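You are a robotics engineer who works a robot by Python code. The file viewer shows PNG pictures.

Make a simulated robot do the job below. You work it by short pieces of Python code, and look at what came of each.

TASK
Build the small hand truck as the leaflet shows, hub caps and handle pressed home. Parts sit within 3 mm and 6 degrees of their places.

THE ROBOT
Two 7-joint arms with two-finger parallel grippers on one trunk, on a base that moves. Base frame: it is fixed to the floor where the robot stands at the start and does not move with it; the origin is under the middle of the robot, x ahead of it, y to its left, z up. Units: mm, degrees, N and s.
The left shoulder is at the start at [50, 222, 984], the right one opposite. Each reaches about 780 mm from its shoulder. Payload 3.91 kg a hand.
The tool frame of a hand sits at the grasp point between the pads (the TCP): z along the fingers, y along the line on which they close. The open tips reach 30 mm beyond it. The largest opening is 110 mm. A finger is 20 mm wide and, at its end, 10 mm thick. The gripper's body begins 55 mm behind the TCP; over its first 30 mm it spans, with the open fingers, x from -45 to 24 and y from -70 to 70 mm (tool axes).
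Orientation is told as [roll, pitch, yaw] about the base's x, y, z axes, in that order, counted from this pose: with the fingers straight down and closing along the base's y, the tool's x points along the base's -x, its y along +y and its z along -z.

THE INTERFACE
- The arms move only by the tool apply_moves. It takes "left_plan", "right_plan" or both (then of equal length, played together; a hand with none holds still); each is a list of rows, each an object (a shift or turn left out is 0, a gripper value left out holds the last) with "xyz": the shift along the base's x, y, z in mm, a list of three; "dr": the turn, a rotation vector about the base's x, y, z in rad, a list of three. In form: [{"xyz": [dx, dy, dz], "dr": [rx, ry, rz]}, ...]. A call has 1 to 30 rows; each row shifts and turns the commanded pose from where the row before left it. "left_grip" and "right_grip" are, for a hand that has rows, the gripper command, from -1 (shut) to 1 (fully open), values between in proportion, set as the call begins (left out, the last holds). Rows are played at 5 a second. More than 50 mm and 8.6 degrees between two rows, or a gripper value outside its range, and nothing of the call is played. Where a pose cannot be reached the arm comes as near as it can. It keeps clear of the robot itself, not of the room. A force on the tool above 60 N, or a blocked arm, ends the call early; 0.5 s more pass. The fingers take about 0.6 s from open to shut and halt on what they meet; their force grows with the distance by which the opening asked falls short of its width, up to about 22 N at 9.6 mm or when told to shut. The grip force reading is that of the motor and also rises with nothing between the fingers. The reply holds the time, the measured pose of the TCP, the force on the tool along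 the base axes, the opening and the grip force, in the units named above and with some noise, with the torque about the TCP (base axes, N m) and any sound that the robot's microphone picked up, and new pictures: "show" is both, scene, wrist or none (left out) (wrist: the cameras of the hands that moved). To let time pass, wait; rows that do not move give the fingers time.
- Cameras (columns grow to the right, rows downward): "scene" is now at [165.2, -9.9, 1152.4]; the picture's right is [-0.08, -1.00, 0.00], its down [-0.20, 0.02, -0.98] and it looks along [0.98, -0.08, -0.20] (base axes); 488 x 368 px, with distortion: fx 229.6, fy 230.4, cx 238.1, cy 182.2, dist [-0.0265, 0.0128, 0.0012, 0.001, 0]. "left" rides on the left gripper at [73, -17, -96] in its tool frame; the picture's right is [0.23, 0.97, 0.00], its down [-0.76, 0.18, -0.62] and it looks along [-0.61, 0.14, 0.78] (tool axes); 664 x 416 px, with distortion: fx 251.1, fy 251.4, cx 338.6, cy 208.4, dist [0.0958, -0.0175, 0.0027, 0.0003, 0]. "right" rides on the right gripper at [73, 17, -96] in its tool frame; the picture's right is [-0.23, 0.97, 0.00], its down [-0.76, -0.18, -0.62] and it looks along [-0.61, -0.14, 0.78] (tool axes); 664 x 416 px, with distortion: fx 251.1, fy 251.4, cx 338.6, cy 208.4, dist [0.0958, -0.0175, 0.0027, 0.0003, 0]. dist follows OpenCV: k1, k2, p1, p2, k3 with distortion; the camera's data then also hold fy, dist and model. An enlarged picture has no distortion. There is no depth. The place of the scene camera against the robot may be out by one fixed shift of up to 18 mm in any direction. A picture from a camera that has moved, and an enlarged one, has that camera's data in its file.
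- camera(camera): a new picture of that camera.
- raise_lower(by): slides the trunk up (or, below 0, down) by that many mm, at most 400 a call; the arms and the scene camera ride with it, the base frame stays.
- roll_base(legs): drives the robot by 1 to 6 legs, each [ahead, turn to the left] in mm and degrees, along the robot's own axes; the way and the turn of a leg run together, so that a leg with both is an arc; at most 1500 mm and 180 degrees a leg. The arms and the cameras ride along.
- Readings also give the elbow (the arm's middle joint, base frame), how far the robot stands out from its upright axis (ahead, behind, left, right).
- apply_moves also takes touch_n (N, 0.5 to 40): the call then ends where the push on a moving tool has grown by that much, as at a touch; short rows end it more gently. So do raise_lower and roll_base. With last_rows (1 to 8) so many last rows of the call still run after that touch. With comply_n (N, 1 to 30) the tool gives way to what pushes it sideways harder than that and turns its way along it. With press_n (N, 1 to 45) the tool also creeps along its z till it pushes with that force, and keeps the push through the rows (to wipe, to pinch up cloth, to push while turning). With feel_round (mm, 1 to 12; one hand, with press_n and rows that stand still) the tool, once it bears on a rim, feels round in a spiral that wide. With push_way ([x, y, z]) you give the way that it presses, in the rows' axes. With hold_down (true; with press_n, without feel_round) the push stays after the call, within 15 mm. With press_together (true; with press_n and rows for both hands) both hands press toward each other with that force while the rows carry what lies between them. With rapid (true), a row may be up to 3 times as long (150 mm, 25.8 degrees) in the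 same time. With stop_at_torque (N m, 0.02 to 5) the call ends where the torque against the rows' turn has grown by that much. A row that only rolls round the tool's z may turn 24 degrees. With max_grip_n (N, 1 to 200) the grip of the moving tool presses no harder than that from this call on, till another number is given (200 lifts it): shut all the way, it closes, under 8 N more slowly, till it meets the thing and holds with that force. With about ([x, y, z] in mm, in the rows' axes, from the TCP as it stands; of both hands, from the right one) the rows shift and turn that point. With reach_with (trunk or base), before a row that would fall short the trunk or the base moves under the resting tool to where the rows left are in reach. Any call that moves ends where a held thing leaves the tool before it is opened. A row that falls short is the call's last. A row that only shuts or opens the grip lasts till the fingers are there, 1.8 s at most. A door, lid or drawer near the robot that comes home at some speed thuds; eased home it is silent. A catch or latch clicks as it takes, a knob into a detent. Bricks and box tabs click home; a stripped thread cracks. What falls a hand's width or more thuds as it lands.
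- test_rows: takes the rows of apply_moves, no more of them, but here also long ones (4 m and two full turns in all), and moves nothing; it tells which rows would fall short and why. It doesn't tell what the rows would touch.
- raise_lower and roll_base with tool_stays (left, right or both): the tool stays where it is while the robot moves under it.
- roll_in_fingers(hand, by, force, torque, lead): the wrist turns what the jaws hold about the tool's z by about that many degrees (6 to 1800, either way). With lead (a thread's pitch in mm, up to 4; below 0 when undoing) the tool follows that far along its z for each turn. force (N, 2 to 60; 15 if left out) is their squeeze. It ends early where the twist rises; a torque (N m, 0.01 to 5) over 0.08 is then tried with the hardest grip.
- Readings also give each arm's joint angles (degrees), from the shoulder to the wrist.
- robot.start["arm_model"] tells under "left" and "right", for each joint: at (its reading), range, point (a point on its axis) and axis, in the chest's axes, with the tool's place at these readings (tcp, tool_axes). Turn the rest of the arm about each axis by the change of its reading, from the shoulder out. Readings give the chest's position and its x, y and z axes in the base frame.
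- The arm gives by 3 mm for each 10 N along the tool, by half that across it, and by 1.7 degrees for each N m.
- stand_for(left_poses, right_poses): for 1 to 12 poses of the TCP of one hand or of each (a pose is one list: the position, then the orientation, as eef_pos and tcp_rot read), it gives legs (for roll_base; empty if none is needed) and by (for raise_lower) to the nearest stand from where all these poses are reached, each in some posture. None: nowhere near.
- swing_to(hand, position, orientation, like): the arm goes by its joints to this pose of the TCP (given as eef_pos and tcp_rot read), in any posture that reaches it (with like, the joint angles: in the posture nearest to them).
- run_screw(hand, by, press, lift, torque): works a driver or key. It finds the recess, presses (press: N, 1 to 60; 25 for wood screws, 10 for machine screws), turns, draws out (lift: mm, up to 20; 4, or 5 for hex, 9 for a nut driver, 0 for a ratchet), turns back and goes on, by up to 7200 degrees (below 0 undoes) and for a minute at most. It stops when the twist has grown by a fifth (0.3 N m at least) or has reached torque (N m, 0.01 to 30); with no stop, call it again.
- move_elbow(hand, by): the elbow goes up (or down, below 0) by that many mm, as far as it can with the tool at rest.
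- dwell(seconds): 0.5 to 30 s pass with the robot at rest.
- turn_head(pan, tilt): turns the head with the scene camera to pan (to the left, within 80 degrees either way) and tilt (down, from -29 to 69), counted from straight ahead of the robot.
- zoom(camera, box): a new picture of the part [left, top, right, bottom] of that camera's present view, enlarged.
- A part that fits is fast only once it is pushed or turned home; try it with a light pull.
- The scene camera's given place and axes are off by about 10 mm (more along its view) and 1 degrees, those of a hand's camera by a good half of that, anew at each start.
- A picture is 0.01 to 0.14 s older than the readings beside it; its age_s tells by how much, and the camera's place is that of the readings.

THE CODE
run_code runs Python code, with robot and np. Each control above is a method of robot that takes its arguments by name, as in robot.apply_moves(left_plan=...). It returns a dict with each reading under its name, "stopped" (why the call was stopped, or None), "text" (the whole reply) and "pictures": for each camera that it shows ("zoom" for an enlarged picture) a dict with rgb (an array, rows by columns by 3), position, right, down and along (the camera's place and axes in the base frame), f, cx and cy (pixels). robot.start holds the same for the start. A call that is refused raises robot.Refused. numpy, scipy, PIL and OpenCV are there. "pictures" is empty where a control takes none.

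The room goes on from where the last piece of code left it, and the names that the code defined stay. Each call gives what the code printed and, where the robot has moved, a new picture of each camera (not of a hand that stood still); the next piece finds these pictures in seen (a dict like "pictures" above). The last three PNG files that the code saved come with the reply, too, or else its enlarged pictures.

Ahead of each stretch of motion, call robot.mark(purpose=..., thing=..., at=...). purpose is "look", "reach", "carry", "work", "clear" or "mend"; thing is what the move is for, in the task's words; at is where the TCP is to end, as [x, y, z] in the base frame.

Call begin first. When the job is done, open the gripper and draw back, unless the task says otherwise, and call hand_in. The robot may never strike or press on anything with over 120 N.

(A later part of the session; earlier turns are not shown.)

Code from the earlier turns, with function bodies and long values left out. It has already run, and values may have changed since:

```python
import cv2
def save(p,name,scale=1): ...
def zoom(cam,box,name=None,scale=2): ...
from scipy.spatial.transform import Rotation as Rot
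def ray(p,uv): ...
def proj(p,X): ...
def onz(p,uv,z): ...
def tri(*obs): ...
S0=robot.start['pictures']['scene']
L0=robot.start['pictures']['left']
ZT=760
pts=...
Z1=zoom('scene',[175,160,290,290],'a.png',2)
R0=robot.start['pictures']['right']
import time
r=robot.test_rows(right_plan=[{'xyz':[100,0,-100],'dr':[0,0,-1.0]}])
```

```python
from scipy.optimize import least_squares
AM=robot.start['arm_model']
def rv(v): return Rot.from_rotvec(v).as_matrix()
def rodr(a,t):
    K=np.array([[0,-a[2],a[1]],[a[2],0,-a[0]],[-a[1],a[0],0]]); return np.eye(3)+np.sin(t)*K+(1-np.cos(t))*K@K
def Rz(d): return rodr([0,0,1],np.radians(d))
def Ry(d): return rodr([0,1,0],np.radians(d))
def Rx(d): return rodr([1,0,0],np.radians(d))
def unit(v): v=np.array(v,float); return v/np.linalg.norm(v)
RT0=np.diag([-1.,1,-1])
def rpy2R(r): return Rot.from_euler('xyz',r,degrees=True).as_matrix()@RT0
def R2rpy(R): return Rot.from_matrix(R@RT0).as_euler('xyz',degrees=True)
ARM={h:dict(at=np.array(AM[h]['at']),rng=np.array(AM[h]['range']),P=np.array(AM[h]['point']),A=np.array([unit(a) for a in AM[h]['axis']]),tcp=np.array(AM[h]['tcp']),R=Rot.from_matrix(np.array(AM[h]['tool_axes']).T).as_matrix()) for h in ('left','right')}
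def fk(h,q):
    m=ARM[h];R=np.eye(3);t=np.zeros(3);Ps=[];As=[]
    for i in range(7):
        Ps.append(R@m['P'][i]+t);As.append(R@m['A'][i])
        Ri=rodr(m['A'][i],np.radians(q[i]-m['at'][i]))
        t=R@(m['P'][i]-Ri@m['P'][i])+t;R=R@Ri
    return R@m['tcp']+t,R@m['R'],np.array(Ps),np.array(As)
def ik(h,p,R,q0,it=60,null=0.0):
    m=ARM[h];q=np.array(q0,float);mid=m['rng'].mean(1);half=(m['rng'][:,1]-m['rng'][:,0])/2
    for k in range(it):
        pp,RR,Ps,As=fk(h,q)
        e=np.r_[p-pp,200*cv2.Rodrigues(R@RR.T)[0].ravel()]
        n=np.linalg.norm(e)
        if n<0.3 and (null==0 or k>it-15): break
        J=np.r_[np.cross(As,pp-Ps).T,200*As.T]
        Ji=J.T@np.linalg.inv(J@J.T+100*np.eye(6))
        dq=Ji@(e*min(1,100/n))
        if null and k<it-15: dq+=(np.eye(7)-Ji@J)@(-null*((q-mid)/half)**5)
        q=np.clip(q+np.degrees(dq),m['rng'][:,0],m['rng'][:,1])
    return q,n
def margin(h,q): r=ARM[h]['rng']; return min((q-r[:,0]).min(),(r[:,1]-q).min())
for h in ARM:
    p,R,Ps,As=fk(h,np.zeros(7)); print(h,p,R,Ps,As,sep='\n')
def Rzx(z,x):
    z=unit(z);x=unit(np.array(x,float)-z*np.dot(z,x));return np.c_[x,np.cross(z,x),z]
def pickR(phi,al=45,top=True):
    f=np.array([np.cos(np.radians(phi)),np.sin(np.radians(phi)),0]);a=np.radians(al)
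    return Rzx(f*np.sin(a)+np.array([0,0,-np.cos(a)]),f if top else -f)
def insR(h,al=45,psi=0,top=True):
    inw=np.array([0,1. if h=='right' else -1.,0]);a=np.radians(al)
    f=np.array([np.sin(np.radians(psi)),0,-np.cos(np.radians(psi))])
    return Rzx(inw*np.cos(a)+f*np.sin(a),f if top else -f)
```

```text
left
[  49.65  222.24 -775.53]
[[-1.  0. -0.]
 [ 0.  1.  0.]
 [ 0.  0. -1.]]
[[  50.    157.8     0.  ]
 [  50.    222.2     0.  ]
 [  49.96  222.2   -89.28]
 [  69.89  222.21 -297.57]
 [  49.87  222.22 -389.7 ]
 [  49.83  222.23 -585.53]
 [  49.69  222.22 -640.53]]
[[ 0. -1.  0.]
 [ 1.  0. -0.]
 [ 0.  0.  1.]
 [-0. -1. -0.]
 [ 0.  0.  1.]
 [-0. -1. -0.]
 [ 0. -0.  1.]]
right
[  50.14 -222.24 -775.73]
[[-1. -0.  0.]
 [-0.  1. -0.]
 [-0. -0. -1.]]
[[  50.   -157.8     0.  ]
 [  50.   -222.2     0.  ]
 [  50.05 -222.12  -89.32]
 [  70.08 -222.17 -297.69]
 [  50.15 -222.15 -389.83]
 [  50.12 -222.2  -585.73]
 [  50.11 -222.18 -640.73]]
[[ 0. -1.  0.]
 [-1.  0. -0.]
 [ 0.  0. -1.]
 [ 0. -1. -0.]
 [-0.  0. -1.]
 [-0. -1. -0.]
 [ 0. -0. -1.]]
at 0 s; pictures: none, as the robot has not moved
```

```python
TH=6.8; RT=Rz(TH)
toT=lambda X: np.array(X,float)@RT
frT=lambda X: RT@np.array(X,float)
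def px(uv,s=2): return ((uv[0]+.5)/s-.5,(uv[1]+.5)/s-.5)
def onpl(p,uv,P,n):
    o,d=ray(p,uv); return o+d*np.dot(np.array(P)-o,n)/np.dot(d,n)
for uv in [(305,686),(717,636),(316,530),(634,498)]: print(toT(onz(Z1,px(uv),761)))
for uv in [(275,54),(645,41)]: print(toT(onpl(Z1,px(uv),frT([885,0,0]),RT[:,0])))
for uv in [(186,440),(723,393)]: print(toT(onpl(Z1,px(uv),frT([927,0,0]),RT[:,0])))
def sols(h,p,R,step=10):
    # all postures over the elbow's swivel (chest axes)
    s=1 if h=='left' else -1
    S=np.array([50,222.2*s,0]);W=p-190*R[:,2];d=np.linalg.norm(W-S)
    l1=np.hypot(297.6,20);l2=np.hypot(288,20)
    if d>l1+l2-0.5: return []
    q4=np.degrees(np.pi-np.arccos((l1*l1+l2*l2-d*d)/(2*l1*l2))+np.arctan2(20,297.6)+np.arctan2(20,288))
    E0=np.array([20,0,-297.6]);W0=E0+Ry(-q4)@np.array([-20,0,-288.])
    a0=unit(W0);b0=unit(E0-a0*(E0@a0));B0=np.c_[a0,b0,np.cross(a0,b0)]
    a=unit(W-S);dn=unit(np.array([0,0,-1.])+a*a[2]);out=np.cross(a,dn)*s
    o=[]
    for sw in range(-60,200,step):
        b=dn*np.cos(np.radians(sw))+out*np.sin(np.radians(sw))
        R3=np.c_[a,b,np.cross(a,b)]@B0.T
        e=Rot.from_matrix(R3).as_euler('YXZ',degrees=True)
        w=Rot.from_matrix((R3@Ry(-q4)).T@R@RT0).as_euler('ZYZ',degrees=True)
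        for ee in (e,[e[0]+180,180-e[1],e[2]+180]):
            for ww in (w,[w[0]+180,-w[1],w[2]+180]):
                q=np.array([-ee[0],s*ee[1],s*ee[2],q4,s*ww[0],-ww[1],s*ww[2]]);q=(q+180)%360-180
                if margin(h,q)>0: o.append((sw,q,S,S+R3@E0,W))
    return o
import warnings; warnings.filterwarnings('ignore')
for h in ARM:
    o=sols(h,ARM[h]['tcp'],ARM[h]['R']); print(len(o),o[0][1],fk(h,o[0][1])[0],ARM[h]['tcp'])
def seg(a,b,n=12): return np.linspace(np.array(a,float),np.array(b,float),n)
VC=-143
OB=np.vstack([seg([885,VC+100,770],[885,VC+100,1045]),seg([885,VC-100,770],[885,VC-100,1045]),seg([885,VC-100,1000],[885,VC+100,1000])]+[seg([1079+k*18,72,760+k*45],[1042+k*18,-327,760+k*45]) for k in range(6)])
def dseg(P,a,b):
    ab=b-a;t=np.clip((P-a)@ab/(ab@ab),0,1);return np.linalg.norm(P-a-t[:,None]*ab,axis=1).min()
def evalp(h,p,R,stand,ob=None,step=10):
    ob=OB if ob is None else ob
    C=np.array([stand[0],stand[1],stand[3]]);B=Rz(stand[2]);p=np.array(p,float)
    res=[]
    for sw,q,S,E,W in sols(h,B.T@(p-C),B.T@R,step):
        S,E,W=[B@x+C for x in (S,E,W)]
        cl=min(dseg(ob,S,E)-65,dseg(ob,E,W)-55,dseg(ob,W,p-100*R[:,2])-50,E[2]-815,W[2]-805)
        res.append((min(margin(h,q),cl/2),sw,margin(h,q),cl,q,E))
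    return sorted(res,key=lambda r:-r[0])
items={'sp1':(679,-363,775),'wh1':(833,-406,775),'waL':(1084,-435,780),'cap1':(733,399,775),'sp2':(963,-387,775),'wh2':(959,-482,775),'waR':(1084,-490,780),'cap2':(1196,-411,775)}
for stand in [(490,-330,0,1080),(490,-270,0,1080),(490,-220,0,1080),(490,-250,-12,1080),(490,-270,0,1000)]:
    print(stand)
    for h,keys in (('left',['sp1','wh1','waL','cap1']),('right',['sp2','wh2','waR','cap2'])):
        for k in keys:
            s=''
            for phi in (-120,-90,-60,-30,0,30,60,90):
                R=pickR(phi);r=evalp(h,np.array(items[k])-20*R[:,2],R,stand,step=20)
                s+=' %4d:%4s'%(phi,'%.0f'%r[0][0] if r else '-')
            print('  ',h,k,s)
        R=insR(h);r=evalp(h,np.array([927,VC+(180 if h=='left' else -180),815])-20*R[:,2],R,stand)
        print('  ins',h,r[0] if r else None)
```

```text
[738.67 -38.47 761.  ]
[ 739.17 -247.45  761.  ]
[889.26 -50.65 761.  ]
[ 890.51 -247.06  761.  ]
[ 885.    -37.24 1047.49]
[ 885.   -246.86 1048.96]
[927.    23.82 807.98]
[ 927.   -317.08  809.71]
10 [ 132.51   16.98 -100.77   61.55  125.43 -110.92   47.37] [457.87 106.7  117.12] [458.  106.5 117.2]
12 [ 149.62   47.97  -97.67  105.96  140.46 -112.63   66.06] [ 278.15 -197.69  119.02] [ 278.1 -197.7  118.9]
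(490, -330, 0, 1080)
   left sp1  -120:  16  -90:   3  -60:   -  -30:   4    0:  15   30:   7   60:   -   90:   -
   left wh1  -120: -16  -90:  -0  -60:  22  -30:  22    0:   9   30:   2   60:   -   90:   -
   left waL  -120:   -  -90:   -  -60:  -6  -30:  -6    0:   7   30:   -   60:   -   90:   -
   left cap1  -120:   -  -90:   -  -60:   -  -30:   -    0:  46   30:  37   60:  38   90:  45
  ins left (np.float64(36.9619804245919), 100, np.float64(36.9619804245919), np.float64(120.18813119603846), array([ 73.2 ,  70.95, -89.93,  71.24, -43.82,  78.04,  78.2 ]), array([ 651.11,  166.97, 1046.47]))
   right sp2  -120:   -  -90:   4  -60: -19  -30:  16    0:  31   30:  28   60:  38   90:  57
   right wh2  -120:   8  -90:  16  -60:  20  -30:  21    0:  22   30:  25   60:  38   90:  54
   right waR  -120:   -  -90:   -  -60:  21  -30:  37    0:  50   30:  39   60:  62   90:  32
   right cap2  -120:   -  -90:   -  -60:   -  -30:   -    0:  18   30:  39   60:   -   90:   -
  ins right (np.float64(45.366627620236386), 60, np.float64(45.366627620236386), np.float64(104.62289911871778), array([ 50.1 ,  31.62, -58.93,  98.63,  84.83, -64.4 , -39.19]), array([ 747.93, -693.65,  919.62]))
(490, -270, 0, 1080)
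   left sp1  -120:  23  -90:  10  -60:   7  -30:  13    0:  11   30:   -   60:   -   90:   -
   left wh1  -120: -18  -90:  -0  -60:  30  -30:  23    0:   8   30:   -   60:   -   90:   -
   left waL  -120:   -  -90:   -  -60:  -6  -30: -10    0:   -   30:   -   60:   -   90:   -
   left cap1  -120:   -  -90:   -  -60:   -  -30:  45    0:  38   30:  33   60:  35   90:  39
  ins left (np.float64(45.982694977120275), 100, np.float64(45.982694977120275), np.float64(120.18813119603846), array([ 76.04,  70.44, -93.73,  82.51, -44.89,  69.02,  86.11]), array([ 654.61,  225.95, 1050.17]))
   right sp2  -120:   6  -90:   5  -60: -19  -30:  16    0:  25   30:  26   60:  38   90:  57
   right wh2  -120:   9  -90:  17  -60:  18  -30:  25    0:  21   30:  26   60:  41   90:  50
   right waR  -120:   -  -90: -10  -60:  21  -30:  41    0:  49   30:  48   60:  62   90:  19
   right cap2  -120:   -  -90:   -  -60:   -  -30: -13    0:  18   30:  42   60:   -   90:   -
  ins right (np.float64(43.341082021598595), 60, np.float64(43.341082021598595), np.float64(102.98659913497318), array([ 44.96,  38.9 , -51.36, 100.66,  89.16, -68.46, -46.35]), array([ 719.43, -666.91,  917.99]))
(490, -220, 0, 1080)
   left sp1  -120:  31  -90:  18  -60:  16  -30:  10    0:   3   30:   -   60:   -   90:   -
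   left wh1  -120: -20  -90:  -0  -60:  28  -30:  16    0:   2   30:   -   60:   -   90:   -
   left waL  -120:   -  -90:   -  -60: -11  -30: -20    0:   -   30:   -   60:   -   90:   -
   left cap1  -120:   -  -90:   -  -60:  22  -30:  39    0:  33   30:  30   60:  25   90:  30
  ins left (np.float64(49.84532534961595), 100, np.float64(49.84532534961595), np.float64(120.18813119603846), array([ 78.69,  68.19, -97.15,  89.6 , -46.42,  61.94,  92.7 ]), array([ 665.98,  271.13, 1052.26]))
   right sp2  -120:   8  -90:   5  -60: -19  -30:  16    0:  22   30:  26   60:  39   90:  52
   right wh2  -120:   9  -90:  19  -60:  17  -30:  25    0:  21   30:  29   60:  46   90:  51
   right waR  -120:   -  -90: -10  -60:  21  -30:  42    0:  47   30:  58   60:  59   90:   -
   right cap2  -120:   -  -90:   -  -60:   -  -30: -13    0:  18   30:  42   60:   -   90:   -
  ins right (np.float64(43.484055195793644), 70, np.float64(43.484055195793644), np.float64(120.18813119603846), array([ 48.69,  48.68, -56.81, 100.52,  99.38, -64.7 , -53.74]), array([ 704.26, -654.67,  950.22]))
(490, -250, -12, 1080)
   left sp1  -120:  17  -90:   7  -60:   6  -30:  11    0:   7   30:   -   60:   -   90:   -
   left wh1  -120: -15  -90:  -0  -60:  12  -30:  11    0:   1   30:   -   60:   -   90:   -
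   left waL  -120:   -  -90: -19  -60:  -1  -30:  -6    0:   3   30:   -   60:   -   90:   -
   left cap1  -120:   -  -90:   -  -60:   -  -30:  19    0:  29   30:  29   60:  28   90:  31
  ins left (np.float64(48.49608656623096), 100, np.float64(48.49608656623096), np.float64(120.18813119603846), array([-17.5 ,  85.92,  -0.7 ,  94.36, -47.56,  65.85,  88.49]), array([ 659.17,  244.66, 1053.55]))
   right sp2  -120:   -  -90:   0  -60: -19  -30:  16    0:  34   30:  36   60:  50   90:  52
   right wh2  -120:   9  -90:  19  -60:  21  -30:  32    0:  30   30:  37   60:  54   90:  47
   right waR  -120:   -  -90:   -  -60:  21  -30:  41    0:  47   30:  57   60:  43   90:   -
   right cap2  -120:   -  -90:   -  -60:   -  -30:   -    0:  17   30:   -   60:   -   90:   -
  ins right (np.float64(53.38386220587222), 80, np.float64(53.38386220587222), np.float64(120.18813119603846), array([ 69.38,  30.38, -82.49,  87.82, 109.11, -57.03, -57.49]), array([ 710.08, -660.34,  988.5 ]))
(490, -270, 0, 1000)
   left sp1  -120:  16  -90:   2  -60:   -  -30:   7    0:   1   30:   -   60:   -   90:   -
   left wh1  -120: -19  -90:  -0  -60:  17  -30:  14    0:   4   30:   -   60:   -   90:   -
   left waL  -120:   -  -90:   -  -60:   0  -30: -12    0:  -6   30:   -   60:   -   90:   -
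   left cap1  -120:   -  -90:   -  -60:   -  -30:  39    0:  26   30:  20   60:  25   90:  33
  ins left (np.float64(36.650097926770854), 90, np.float64(36.650097926770854), np.float64(120.18813119603846), array([ 78.04,  73.35, -81.66,  86.7 , -48.56,  78.35,  97.05]), array([642.57, 231.65, 981.25]))
   right sp2  -120:   7  -90:   6  -60: -19  -30:  16    0:  18   30:  19   60:  31   90:  51
   right wh2  -120:   7  -90:  12  -60:  20  -30:  20    0:  13   30:  19   60:  35   90:  44
   right waR  -120:   -  -90: -10  -60:  21  -30:  35    0:  43   30:  50   60:  59   90:  35
   right cap2  -120:   -  -90:   -  -60:   -  -30: -13    0:  18   30:  42   60:   -   90:   -
  ins right (np.float64(39.25279377914313), 70, np.float64(39.25279377914313), np.float64(91.29557214225656), array([ 63.  ,  44.42, -61.86, 104.75, 100.62, -66.26, -39.06]), array([ 744.67, -687.89,  906.3 ]))
at 0 s; pictures: none, as the robot has not moved
```

```python
for stand in [(490,-330,0,1150),(490,-330,0,1220),(490,-380,0,1080),(490,-380,0,1150),(490,-420,0,1100),(490,-330,-10,1150),(490,-400,8,1100),(490,-270,0,1180)]:
    print(stand)
    for h,k,phis in (('left','waL',(-45,-30,-20,-10,0,10)),('left','sp2',(-60,-45,-30,-15,0)),('right','cap2',(0,15,30))):
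        s=''
        for phi in phis:
            R=pickR(phi);r=evalp(h,np.array(items[k])-20*R[:,2],R,stand,step=10)
            s+=' %4d:%14s'%(phi,'sw%d m%.0f c%.0f'%r[0][1:4] if r else '-')
        print('  ',h,k,s)
    for psi in (0,30):
        h='left';R=insR(h,45,psi);r=evalp(h,np.array([927,VC+200,810])-20*R[:,2],R,stand)
        print('  ins',h,psi,(r[0][1:3],r[0][4]) if r else None)
def pose(pT,RT_): return list(frT(pT))+list(R2rpy(RT@RT_))
def ppose(k,phi): R=pickR(phi); return [float(x) for x in pose(np.array(items[k])-20*R[:,2],R)]
def ipose(h): R=insR(h); return [float(x) for x in pose(np.array([927,VC+(190 if h=='left' else -190),810])-20*R[:,2],R)]
r=robot.stand_for(left_poses=[ppose('wh1',-50),ppose('waL',-15),ipose('left')],right_poses=[ppose('cap2',20),ppose('waR',0),ipose('right')]);print(r['text'])
```

```text
(490, -330, 0, 1150)
   left waL   -45: sw-10 m2 c-10  -30:    sw10 m0 c1  -20:   sw10 m6 c19  -10:   sw30 m9 c17    0:   sw50 m7 c18   10:             -
   left sp2   -60: sw-20 m4 c-40  -45:  sw-20 m4 c-7  -30:  sw20 m14 c29  -15:  sw30 m28 c54    0:  sw40 m25 c60
   right cap2     0:  sw30 m18 c35   15:  sw90 m30 c62   30:  sw50 m26 c84
  ins left 0 ((110, np.float64(39.23257801792272)), array([ 67.73,  63.92, -97.  ,  57.12, -36.92,  75.77,  64.51]))
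  ins left 30 ((110, np.float64(61.96303271464211)), array([ 47.65,  76.04, -79.26,  74.43, -27.13,  53.04,  35.96]))
(490, -330, 0, 1220)
   left waL   -45: sw-10 m2 c-15  -30:    sw10 m0 c3  -20:   sw20 m6 c17  -10:   sw70 m5 c18    0:             -   10:             -
   left sp2   -60: sw-20 m6 c-40  -45:  sw-20 m6 c-7  -30:  sw20 m17 c30  -15:  sw30 m27 c56    0:  sw60 m25 c50
   right cap2     0:             -   15:             -   30:             -
  ins left 0 ((120, np.float64(39.08298471458477)), array([  61.4 ,   53.68, -103.2 ,   41.08,  -27.52,   75.09,   53.1 ]))
  ins left 30 ((110, np.float64(59.149406925337644)), array([ 37.8 ,  66.12, -73.48,  61.15, -25.86,  54.6 ,  27.58]))
(490, -380, 0, 1080)
   left waL   -45:   sw-10 m5 c3  -30:  sw-10 m3 c31  -20:   sw10 m8 c26  -10:  sw20 m14 c30    0:  sw30 m15 c29   10:  sw40 m13 c28
   left sp2   -60: sw-20 m3 c-39  -45:  sw30 m12 c-8  -30:  sw40 m24 c24  -15:  sw50 m35 c40    0:  sw50 m23 c48
   right cap2     0:  sw40 m18 c35   15:  sw90 m29 c62   30:  sw90 m31 c84
  ins left 0 ((110, np.float64(28.07181768722444)), array([  81.45,   66.76, -105.56,   51.66,  -35.01,   86.93,   63.98]))
  ins left 30 ((110, np.float64(48.62194002331454)), array([ 72.64,  81.45, -98.38,  71.08, -25.35,  63.63,  38.54]))
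(490, -380, 0, 1150)
   left waL   -45:  sw-20 m1 c10  -30:  sw-10 m4 c30  -20:  sw10 m10 c28  -10:  sw20 m14 c34    0:  sw30 m14 c38   10:  sw50 m13 c31
   left sp2   -60: sw-20 m6 c-40  -45:  sw-20 m6 c-7  -30:  sw30 m16 c29  -15:  sw30 m35 c58    0:  sw40 m33 c67
   right cap2     0:             -   15:  sw80 m20 c62   30:  sw10 m13 c84
  ins left 0 ((120, np.float64(30.487836447980953)), array([  71.64,   58.97, -108.48,   39.78,  -27.56,   84.51,   54.03]))
  ins left 30 ((110, np.float64(51.69641256190073)), array([ 46.72,  73.78, -76.71,  61.43, -26.08,  63.3 ,  31.58]))
(490, -420, 0, 1100)
   left waL   -45:  sw-10 m8 c13  -30:  sw-10 m6 c40  -20:  sw20 m11 c23  -10:  sw20 m19 c39    0:  sw30 m21 c38   10:  sw40 m20 c35
   left sp2   -60: sw-20 m5 c-39  -45:  sw-20 m5 c-7  -30:  sw40 m19 c27  -15:  sw50 m33 c47    0:  sw50 m28 c58
   right cap2     0:   sw80 m8 c35   15:  sw80 m18 c62   30:  sw80 m21 c84
  ins left 0 ((130, np.float64(20.468010496711827)), array([  81.35,   56.95, -124.56,   29.41,  -17.9 ,   94.53,   49.93]))
  ins left 30 ((110, np.float64(43.00979591768106)), array([ 60.22,  76.53, -86.48,  56.28, -24.99,  71.99,  32.83]))
(490, -330, -10, 1150)
   left waL   -45:  sw-20 m3 c-0  -30:  sw-20 m1 c28  -20:   sw0 m11 c25  -10:  sw10 m13 c29    0:  sw20 m14 c29   10:  sw30 m12 c28
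   left sp2   -60: sw-20 m6 c-40  -45:  sw-20 m6 c-7  -30:  sw20 m17 c28  -15:  sw20 m31 c52    0:  sw30 m30 c62
   right cap2     0:             -   15:             -   30:             -
  ins left 0 ((120, np.float64(42.85786292466662)), array([  67.49,   79.73, -104.14,   65.47,  -29.42,   71.23,   59.63]))
  ins left 30 ((70, np.float64(41.59002403962012)), array([-21.33,  54.7 ,  22.69,  79.61, -68.91,  73.41,  53.5 ]))
(490, -400, 8, 1100)
   left waL   -45:   sw-10 m1 c7  -30:    sw0 m0 c27  -20:  sw20 m11 c26  -10:  sw30 m12 c32    0:  sw50 m13 c27   10:   sw70 m9 c27
   left sp2   -60: sw-20 m2 c-39  -45:  sw-20 m2 c-7  -30:  sw40 m19 c27  -15:  sw50 m37 c49    0:  sw50 m31 c63
   right cap2     0:  sw20 m20 c35   15:  sw70 m36 c62   30:  sw80 m42 c84
  ins left 0 ((130, np.float64(19.570286406830007)), array([  81.01,   42.56, -125.48,   23.21,  -16.14,   95.43,   52.09]))
  ins left 30 ((110, np.float64(45.89849354114503)), array([  74.11,   64.66, -101.1 ,   55.72,  -23.86,   68.88,   35.11]))
(490, -270, 0, 1180)
   left waL   -45:  sw10 m0 c-36  -30:  sw30 m1 c-15  -20:             -  -10:             -    0:             -   10:             -
   left sp2   -60: sw-20 m2 c-41  -45:  sw-20 m2 c-7  -30:  sw10 m15 c29  -15:  sw40 m21 c44    0:  sw60 m15 c44
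   right cap2     0:  sw30 m22 c35   15:  sw60 m29 c62   30:             -
  ins left 0 ((110, np.float64(49.207749926633625)), array([ 65.01,  61.88, -97.79,  66.04, -37.71,  64.94,  68.87]))
  ins left 30 ((90, np.float64(62.34456984463344)), array([ 14.93,  65.96, -37.39,  81.66, -52.79,  50.29,  51.38]))
legs: [[0.0, -23.2], [571.2, 0.0], [0.0, 23.2]]
by: 0.0
at 0 s; pictures: scene
```

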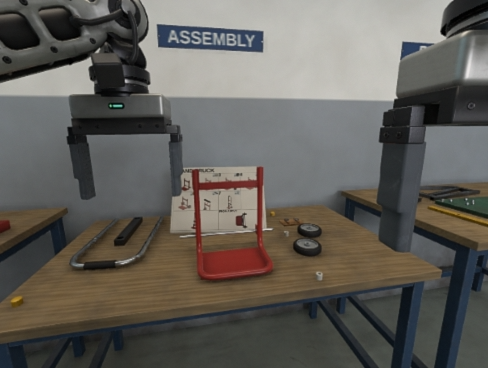

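```python
def mosaic(cam,box=None,k=3,name=None):
    W,H=(488,368) if cam=='scene' else (664,416)
    f0=229.6 if cam=='scene' else 251.1
    box=box or [0,0,W,H]
    w,h=W/k,H/k
    nx=max(1,int(np.ceil((box[2]-box[0]-w)/(w*.88)-1e-6))+1);ny=max(1,int(np.ceil((box[3]-box[1]-h)/(h*.88)-1e-6))+1)
    xs=np.linspace(box[0],box[2]-w,nx) if nx>1 else [np.clip((box[0]+box[2]-w)/2,0,W-w)]
    ys=np.linspace(box[1],box[3]-h,ny) if ny>1 else [np.clip((box[1]+box[3]-h)/2,0,H-h)]
    T=[zoom(cam,[x,y,x+w,y+h]) for y in ys for x in xs]
    f=f0*k
    x0=min(-t['cx']/t['f'] for t in T);x1=max((t['rgb'].shape[1]-1-t['cx'])/t['f'] for t in T)
    y0=min(-t['cy']/t['f'] for t in T);y1=max((t['rgb'].shape[0]-1-t['cy'])/t['f'] for t in T)
    cx,cy=-x0*f,-y0*f;sz=(int((x1-x0)*f),int((y1-y0)*f))
    acc=np.zeros((sz[1],sz[0],3),np.float32);wt=np.zeros((sz[1],sz[0]),np.float32)
    for t in T:
        s=f/t['f'];M=np.array([[s,0,cx-s*t['cx']],[0,s,cy-s*t['cy']]])
        hh,ww=t['rgb'].shape[:2]
        m=np.minimum.outer(np.minimum(np.arange(hh),np.arange(hh)[::-1]),np.minimum(np.arange(ww),np.arange(ww)[::-1])).astype(np.float32)
        m=cv2.warpAffine(m,M,sz);acc+=cv2.warpAffine(t['rgb'].astype(np.float32),M,sz,flags=cv2.INTER_CUBIC,borderMode=cv2.BORDER_REPLICATE)*m[...,None];wt+=m
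    p=dict(rgb=np.clip(acc/np.maximum(wt,1e-6)[...,None],0,255).astype(np.uint8),f=f,cx=cx,cy=cy,cam=cam)
    for key in ('position','right','down','along'): p[key]=np.mean([t[key] for t in T],0)
    p['sd']=np.std([t['position'] for t in T],0)
    if name: save(p,name)
    return p
t=time.time()
MS0=mosaic('scene',[0,150,450,345],4,'a.png');ML0=mosaic('left',[0,110,540,300],3,'b.png')
print(time.time()-t,MS0['sd'],ML0['sd'],MS0['rgb'].shape)
r=robot.camera(camera='left');print(r['text'],r.keys())
for y in (-300,-400,-500,-600):
  for x in (1150,1230,1300,1350):
    r=robot.stand_for(left_poses=[[x,y+222,900,0,-70,0]]);L=r['legs']
    if L:
        P=np.zeros(3);hd=0
        for a,b in L: hd+=b;P+=Rz(hd)@[a,0,0]
        print(x,y,P,toT(P),hd-TH,r['by'])
    else: print(x,y,L)
```

```text
16.147698879241943 [0. 0. 0.] [0. 0. 0.] (795, 1824, 3)
taken dict_keys(['stopped', 'text', 'taken', 'pictures'])
1150 -300 [ 525.11 -149.58    0.  ] [ 503.71 -210.7     0.  ] -6.8 0.0
1230 -300 [ 525.26 -299.6     0.  ] [ 486.09 -359.69    0.  ] -6.8 0.0
1300 -300 [449.94 -75.29   0.  ] [ 437.86 -128.04    0.  ] -66.8 0.0
1350 -300 [ 450.05 -149.71    0.  ] [ 429.16 -201.95    0.  ] -66.8 0.0
1150 -400 [ 525.11 -149.58    0.  ] [ 503.71 -210.7     0.  ] -6.8 0.0
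1230 -400 [ 449.85 -225.27    0.  ] [ 420.01 -276.95    0.  ] -36.8 0.0
1300 -400 [ 450.05 -149.71    0.  ] [ 429.16 -201.95    0.  ] -66.8 0.0
1350 -400 [ 449.85 -225.27    0.  ] [ 420.01 -276.95    0.  ] -66.8 0.0
1150 -500 [ 525.26 -299.6     0.  ] [ 486.09 -359.69    0.  ] -6.8 0.0
1230 -500 [ 449.92 -300.06    0.  ] [ 411.23 -351.22    0.  ] -36.800000000000004 0.0
1300 -500 [ 449.85 -225.27    0.  ] [ 420.01 -276.95    0.  ] -66.8 0.0
1350 -500 [ 449.92 -300.06    0.  ] [ 411.23 -351.22    0.  ] -66.8 0.0
1150 -600 [ 525.27 -374.67    0.  ] [ 477.21 -434.23    0.  ] -6.8 0.0
1230 -600 [ 450. -450.    0.] [ 393.56 -500.12    0.  ] -36.8 0.0
1300 -600 [ 450.06 -374.98    0.  ] [ 402.5  -425.63    0.  ] -66.8 0.0
1350 -600 [ 450.06 -374.98    0.  ] [ 402.5  -425.63    0.  ] -66.8 0.0
at 0 s; pictures: scene, a.png, b.png
```

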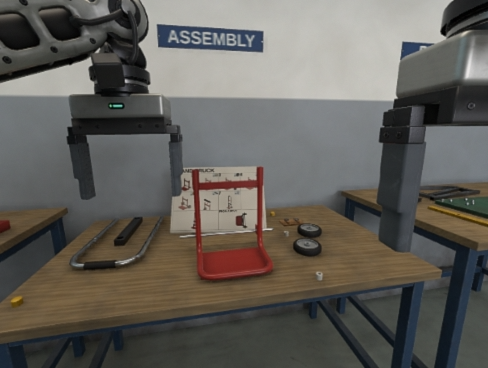

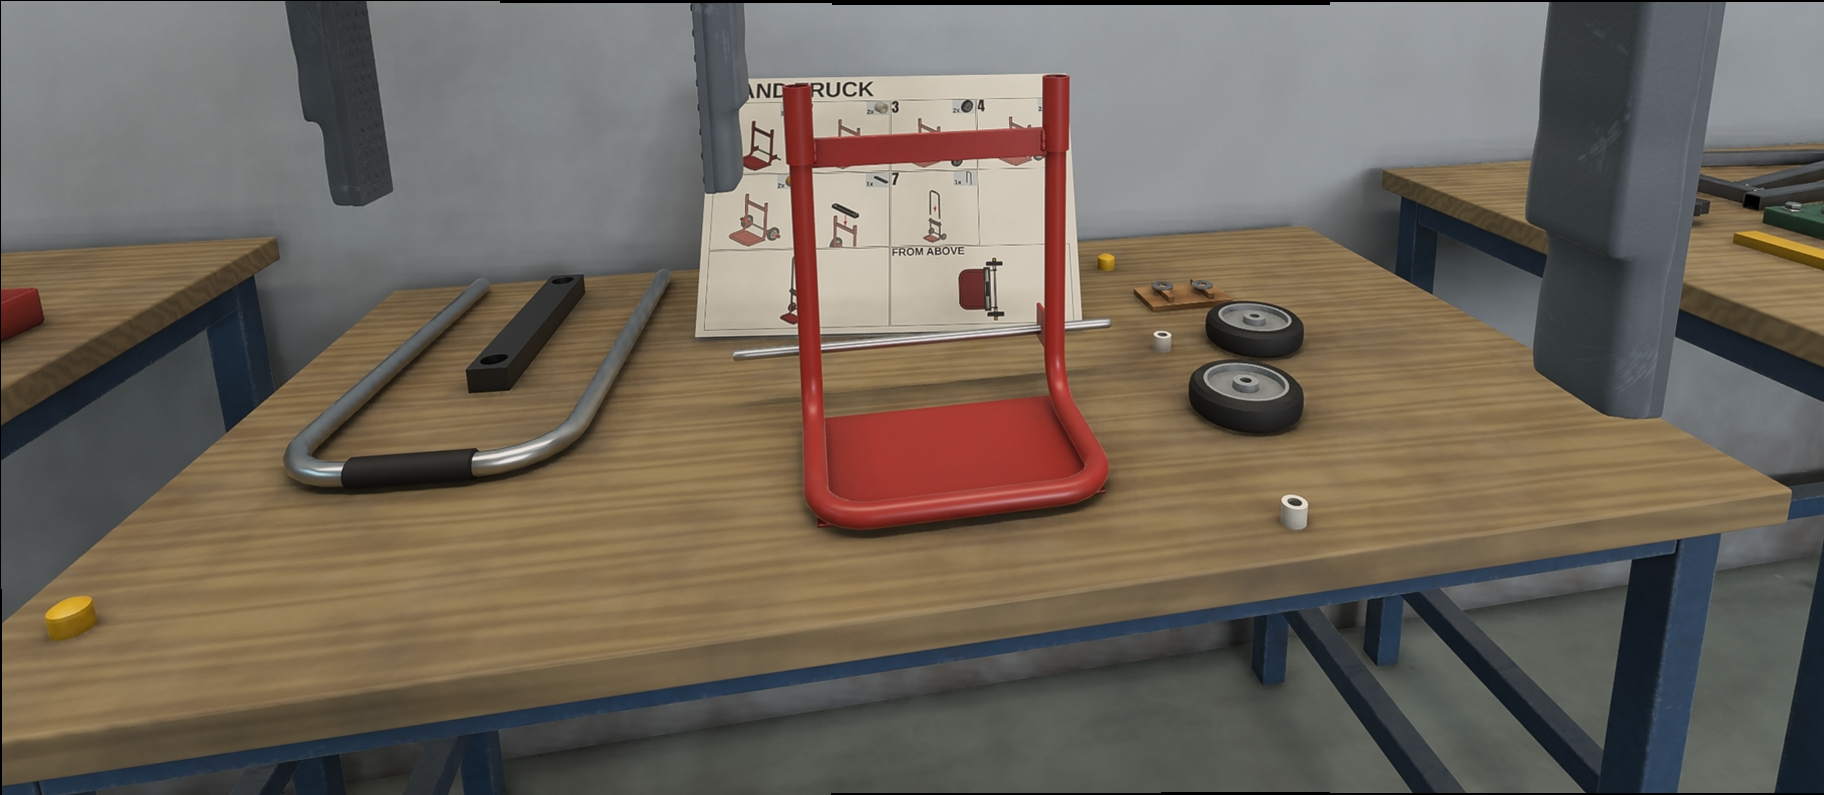

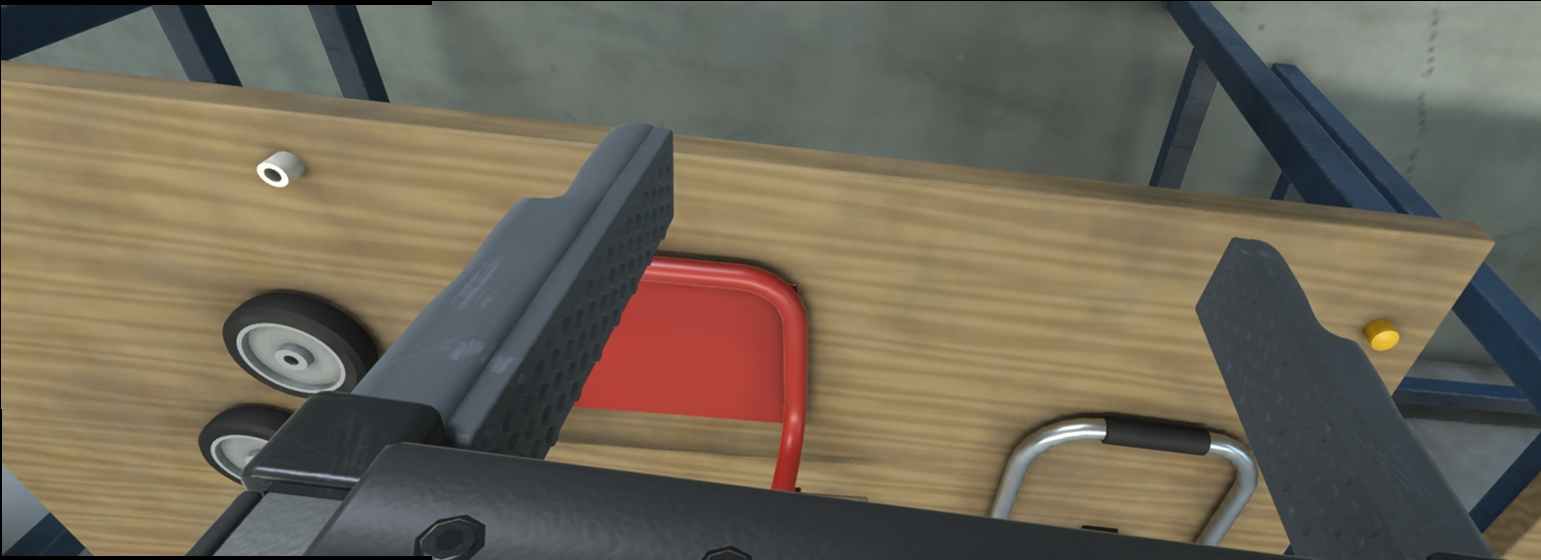

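```python
ST=(495,-385,-3,1085)
def show(h,p,R,stand,lab,n=3):
    r=evalp(h,p,R,stand);print(h,lab)
    for sg in (1,-1):
        for x in [x for x in r if x[4][5]*sg>0][:n]: print('     sw%d m%.0f c%.0f'%x[1:4],x[4].round(),x[5].round())
for h,k,phi,st in [('left','sp1',-30,(330,-385,-3,1085)),('left','sp2',-15,ST),('left','wh1',-30,ST),('left','waL',-5,ST),('left','cap1',80,ST),('right','sp1',-20,(330,-385,-3,1085)),('right','sp1',100,ST),('right','sp2',0,ST),('right','wh2',-30,ST),('right','waR',0,ST),('right','cap2',15,ST)]:
    R=pickR(phi);show(h,np.array(items[k])-20*R[:,2],R,st,(k,phi),2)
for h in ARM:
  for psi in (0,25):
    R=insR(h,45,psi);show(h,np.array([927,VC+(170 if h=='left' else -170),810])-20*R[:,2],R,ST,('ins',psi))
```

```text
left ('sp1', -30)
     sw40 m8 c25 [  16.   33.  -61.  136.   -0.  -78. -135.] [481. -21. 840.]
     sw50 m8 c50 [  27.   37.  -71.  136.    1.  -78. -125.] [517.  -8. 865.]
left ('sp2', -15)
     sw80 m1 c13 [  64.   27.  -96.  112. -163.   76.   85.] [809. -63. 965.]
     sw140 m4 c-1 [ 108.    2. -143.  112. -151.   55.  135.] [ 845. -184. 1160.]
     sw50 m32 c38 [  38.   23.  -67.  112.    6.  -81. -120.] [740. -77. 867.]
     sw60 m32 c29 [  46.   25.  -76.  112.   10.  -80. -112.] [766. -66. 897.]
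left ('wh1', -30)
     sw140 m2 c43 [ 108.   -8. -145.  132. -162.   69.  145.] [ 838. -231. 1159.]
     sw-40 m1 c23 [-29. -22. -30. 132. 162.  68. -21.] [ 434. -279.  838.]
     sw50 m12 c48 [  35.   28.  -81.  132.   -0.  -84. -118.] [719. -50. 863.]
     sw60 m12 c67 [  45.   29.  -91.  132.    2.  -84. -109.] [753. -49. 893.]
left ('waL', -5)
     sw0 m5 c33 [ 30. -17. -27.  77. 159.  70.  29.] [ 706. -267.  848.]
     sw-10 m1 c35 [ 27. -22. -20.  77. 153.  68.  23.] [ 691. -291.  850.]
     sw20 m17 c34 [  36.   -6.  -41.   77.  -10.  -74. -138.] [ 741. -222.  857.]
     sw10 m12 c35 [  33.  -11.  -34.   77.  -16.  -72. -145.] [ 723. -243.  850.]
left ('cap1', 80)
     sw140 m27 c118 [  34.  104.  -87.   80. -137.   33.  111.] [ 544.  129. 1127.]
     sw130 m26 c118 [  61.  104. -105.   80. -138.   37.  102.] [ 522.  130. 1107.]
     sw140 m43 c118 [ 34. 104. -87.  80.  43. -33. -69.] [ 544.  129. 1127.]
     sw150 m42 c118 [  9. 105. -70.  80.  42. -28. -60.] [ 569.  126. 1144.]
right ('sp1', -20)
     sw100 m11 c118 [  82.  -11. -117.  107. -134.  104.  142.] [ 657. -551. 1036.]
     sw110 m8 c118 [  89.  -15. -122.  107. -127.   98.  148.] [ 656. -532. 1070.]
     sw100 m11 c118 [  82.  -11. -117.  107.   46. -104.  -38.] [ 657. -551. 1036.]
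     sw110 m8 c118 [  89.  -15. -122.  107.   53.  -98.  -32.] [ 656. -532. 1070.]
right ('sp1', 100)
     sw40 m8 c25 [  15.   34.  -60.  136. -126.   70.  -30.] [ 602. -766.  840.]
     sw50 m8 c51 [  25.   38.  -70.  136. -125.   63.  -24.] [ 636. -784.  866.]
     sw40 m8 c25 [ 15.  34. -60. 136.  54. -70. 150.] [ 602. -766.  840.]
     sw50 m8 c51 [ 25.  38. -70. 136.  55. -63. 156.] [ 636. -784.  866.]
right ('sp2', 0)
     sw120 m19 c95 [  95.    1. -128.  104. -142.   70.  124.] [ 831. -614. 1101.]
     sw110 m18 c95 [  89.    5. -121.  104. -146.   75.  117.] [ 830. -636. 1069.]
     sw90 m32 c95 [  75.   12. -106.  104.   25.  -83.  -77.] [ 814. -665. 1001.]
     sw100 m32 c95 [  82.    9. -114.  104.   30.  -79.  -70.] [ 824. -653. 1036.]
right ('wh2', -30)
     sw110 m26 c118 [  89.    9. -121.  104. -135.   89.  134.] [ 827. -657. 1069.]
     sw100 m20 c118 [  82.   13. -113.  104. -141.   95.  128.] [ 820. -674. 1036.]
     sw110 m26 c118 [  89.    9. -121.  104.   45.  -89.  -46.] [ 827. -657. 1069.]
     sw100 m20 c118 [  82.   13. -113.  104.   39.  -95.  -52.] [ 820. -674. 1036.]
right ('waR', 0)
     sw120 m20 c123 [  94.   17. -127.   88. -142.   49.  103.] [ 819. -696. 1093.]
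     sw110 m20 c123 [  88.   21. -118.   88. -144.   54.   96.] [ 813. -712. 1065.]
     sw80 m48 c123 [  66.   25.  -87.   88.   25.  -64. -106.] [ 782. -730.  974.]
     sw90 m48 c123 [ 74.  25. -97.  88.  29. -61. -99.] [ 794. -730. 1005.]
right ('cap2', 15)
     sw80 m22 c62 [  71.   -1.  -86.   38. -130.   37.   36.] [ 816. -601.  990.]
     sw90 m22 c62 [  74.   -1.  -96.   38. -123.   35.   40.] [ 820. -601. 1003.]
     sw80 m22 c62 [  71.   -1.  -86.   38.   50.  -37. -144.] [ 816. -601.  990.]
     sw90 m22 c62 [  74.   -1.  -96.   38.   57.  -35. -140.] [ 820. -601. 1003.]
left ('ins', 0)
     sw110 m34 c110 [  82.   75. -106.   63.  -36.   81.   67.] [ 667.  111. 1066.]
     sw100 m31 c110 [ 62.  75. -79.  63. -45.  84.  71.] [ 659.  111. 1043.]
     sw90 m27 c110 [ 45.  73. -54.  63. -53.  88.  75.] [ 653.  109. 1020.]
     sw100 m29 c110 [  62.   75.  -79.   63.  135.  -84. -109.] [ 659.  111. 1043.]
     sw90 m27 c110 [  45.   73.  -54.   63.  127.  -88. -105.] [ 653.  109. 1020.]
     sw80 m22 c110 [  34.   69.  -35.   63.  118.  -93. -102.] [650. 104. 997.]
left ('ins', 25)
     sw110 m53 c105 [ 66.  86. -92.  78. -29.  62.  46.] [ 608.  128. 1068.]
     sw100 m50 c105 [  9.  83. -27.  78. -39.  65.  52.] [ 597.  127. 1041.]
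     sw90 m45 c105 [ -2.  77.  -9.  78. -49.  70.  57.] [ 589.  122. 1013.]
     sw80 m40 c105 [  -4.   71.    1.   78.  122.  -75. -120.] [585. 114. 985.]
     sw70 m35 c105 [  -2.   64.    7.   78.  114.  -80. -116.] [585. 103. 958.]
     sw90 m33 c105 [  -2.   77.   -9.   78.  131.  -70. -123.] [ 589.  122. 1013.]
right ('ins', 0)
     sw100 m32 c110 [  85.   20. -107.   91.  -67.   31.  140.] [ 812. -709. 1052.]
     sw40 m31 c62 [  43.   12.  -50.   91. -111.   74.  141.] [ 740. -666.  877.]
     sw110 m31 c110 [  91.   18. -116.   91.  -54.   25.  133.] [ 818. -698. 1084.]
     sw80 m45 c110 [ 70.  22. -87.  91.  95. -46. -34.] [ 794. -716.  988.]
     sw90 m45 c110 [ 77.  22. -97.  91. 103. -38. -36.] [ 804. -716. 1020.]
     sw70 m44 c110 [ 62.  21. -77.  91.  88. -53. -34.] [ 782. -711.  956.]
right ('ins', 25)
     sw50 m29 c65 [  42.   20.  -62.  105. -129.   55.  143.] [ 727. -707.  880.]
     sw60 m23 c95 [  50.   24.  -71.  105. -127.   49.  149.] [ 746. -723.  910.]
     sw40 m32 c40 [  35.   16.  -53.  105. -132.   62.  137.] [ 707. -687.  855.]
     sw60 m39 c95 [ 50.  24. -71. 105.  53. -49. -31.] [ 746. -723.  910.]
     sw70 m39 c105 [ 58.  26. -80. 105.  54. -43. -24.] [ 764. -732.  942.]
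     sw80 m39 c105 [ 67.  26. -90. 105.  55. -36. -17.] [ 781. -736.  977.]
at 0 s; pictures: none, as the robot has not moved
```

```python
STATE=dict(robot.start)
def upd(r):
    for k,v in r.items():
        if k not in('pictures',): STATE[k]=v
    return r
def stand_now():
    c=toT(STATE['chest position']);a=np.array(STATE['chest axes'])[0]
    return (c[0],c[1],STATE['robot x, y, heading'][2]-TH,c[2])
def mark(purpose,thing,pT): robot.mark(purpose=purpose,thing=thing,at=[round(float(x),1) for x in frT(pT)])
mark('reach','spacer',[665,-355,880])
r=upd(robot.raise_lower(by=100));print(r['stopped'])
g=frT([270,-373,0]);b=np.degrees(np.arctan2(g[1],g[0]))
r=upd(robot.roll_base(legs=[[0,float(b)],[float(np.hypot(*g[:2])),0],[0,float(TH-3-b)]]));print(r['stopped'])
r=upd(robot.turn_head(pan=15,tilt=48));print(r['text']);print(stand_now())
```

```text
None
None
time: 10.4
left_eef_pos: [759.0, -193.2, 1202.1]
left_tcp_rot: [0.0, 0.1, 4.0]
left_force: [0.4, -0.2, 0.7]
left_torque: [0.02, 0.04, 0.01]
left_grip_width: 110.2
left_gripper_force: 0.0
left_joint angles: [127.4, 17.6, -90.8, 61.7, -61.8, 115.2, -129.7]
left_elbow: [567.3, -17.0, 1261.7]
right_eef_pos: [600.8, -508.0, 1202.4]
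right_tcp_rot: [0.1, -0.1, 3.9]
right_force: [0.3, -1.0, 0.4]
right_torque: [-0.02, 0.02, 0.0]
right_grip_width: 110.2
right_gripper_force: 0.2
right_joint angles: [-9.2, 138.1, 54.3, 106.0, -31.8, 102.8, -128.2]
right_elbow: [436.3, -729.8, 1313.7]
trunk travel left (down, up): [-327.0, 156.0]
robot x, y, heading: [309.1, -331.9, 4.2]
stands out: [506.0, 293.0, 356.0, 481.0]
chest position: [309.7, -330.3, 1083.9]
chest axes: [[0.9975, 0.0702, 0.0], [-0.0702, 0.9975, 0.0], [0.0, 0.0, 1.0]]
head pan, tilt: [15.0, 48.1]
(np.float64(268.41258712895717), np.float64(-364.64621631211253), -2.5999999999999996, np.float64(1083.9))
at 10 s; pictures: scene, right, left
```

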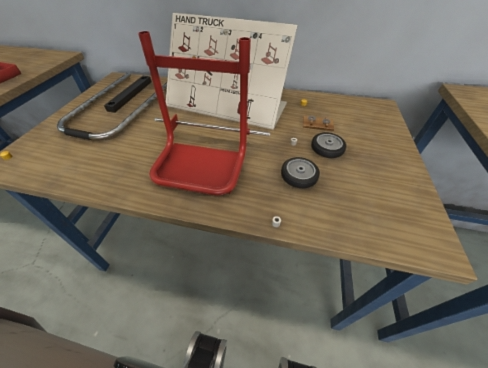

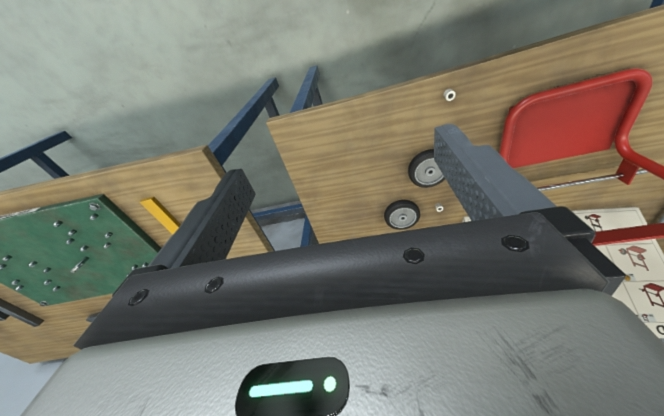

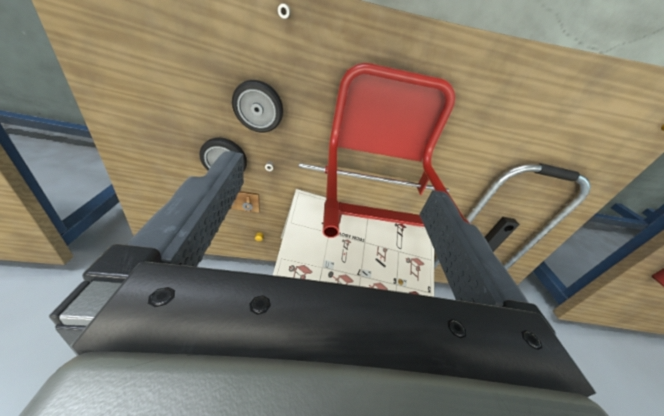

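```python
MS1=mosaic('scene',[0,0,400,250],4,'a.png');ML1=mosaic('left',[170,0,620,300],3,'b.png');MR1=mosaic('right',[190,50,664,270],3,'c.png')
def tcp(h,st=None):
    st=st or STATE
    return np.array(st[h+'_eef_pos'],float),rpy2R(st[h+'_tcp_rot'])
def camR(p): return np.c_[p['right'],p['down'],p['along']]
for h,m,st in (('left',ML0,robot.start),('left',ML1,STATE),('right',MR1,STATE)):
    p,R=tcp(h,st);print(h,R.T@(m['position']-p),(R.T@camR(m)).T.round(4).tolist(),m['right'].tolist())
ML0['st']=dict(robot.start);MS0['st']=dict(robot.start)
for m in (MS1,ML1,MR1): m['st']=dict(STATE)
print(MS1['position'],toT(MS1['position']))
```

```text
left [ 73.7  -18.26 -94.07] [[0.2274, 0.9738, 0.0012], [-0.7613, 0.1786, -0.6232], [-0.6071, 0.1408, 0.7821]] [-0.22740000000000002, 0.9737999999999999, -0.0029]
left [ 73.23 -15.54 -94.87] [[0.2281, 0.9736, 0.0009], [-0.7606, 0.1788, -0.6241], [-0.6078, 0.1416, 0.7813]] [-0.29550000000000004, 0.9553000000000001, -0.0005]
right [ 70.56  16.82 -96.59] [[-0.2268, 0.9739, -0.0004], [-0.762, -0.1777, -0.6228], [-0.6066, -0.1409, 0.7823]] [0.16, 0.9871, 0.0025]
[ 445.  -295.  1178.2] [ 406.94 -345.61 1178.2 ]
at 10 s; pictures: a.png, b.png, c.png
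```

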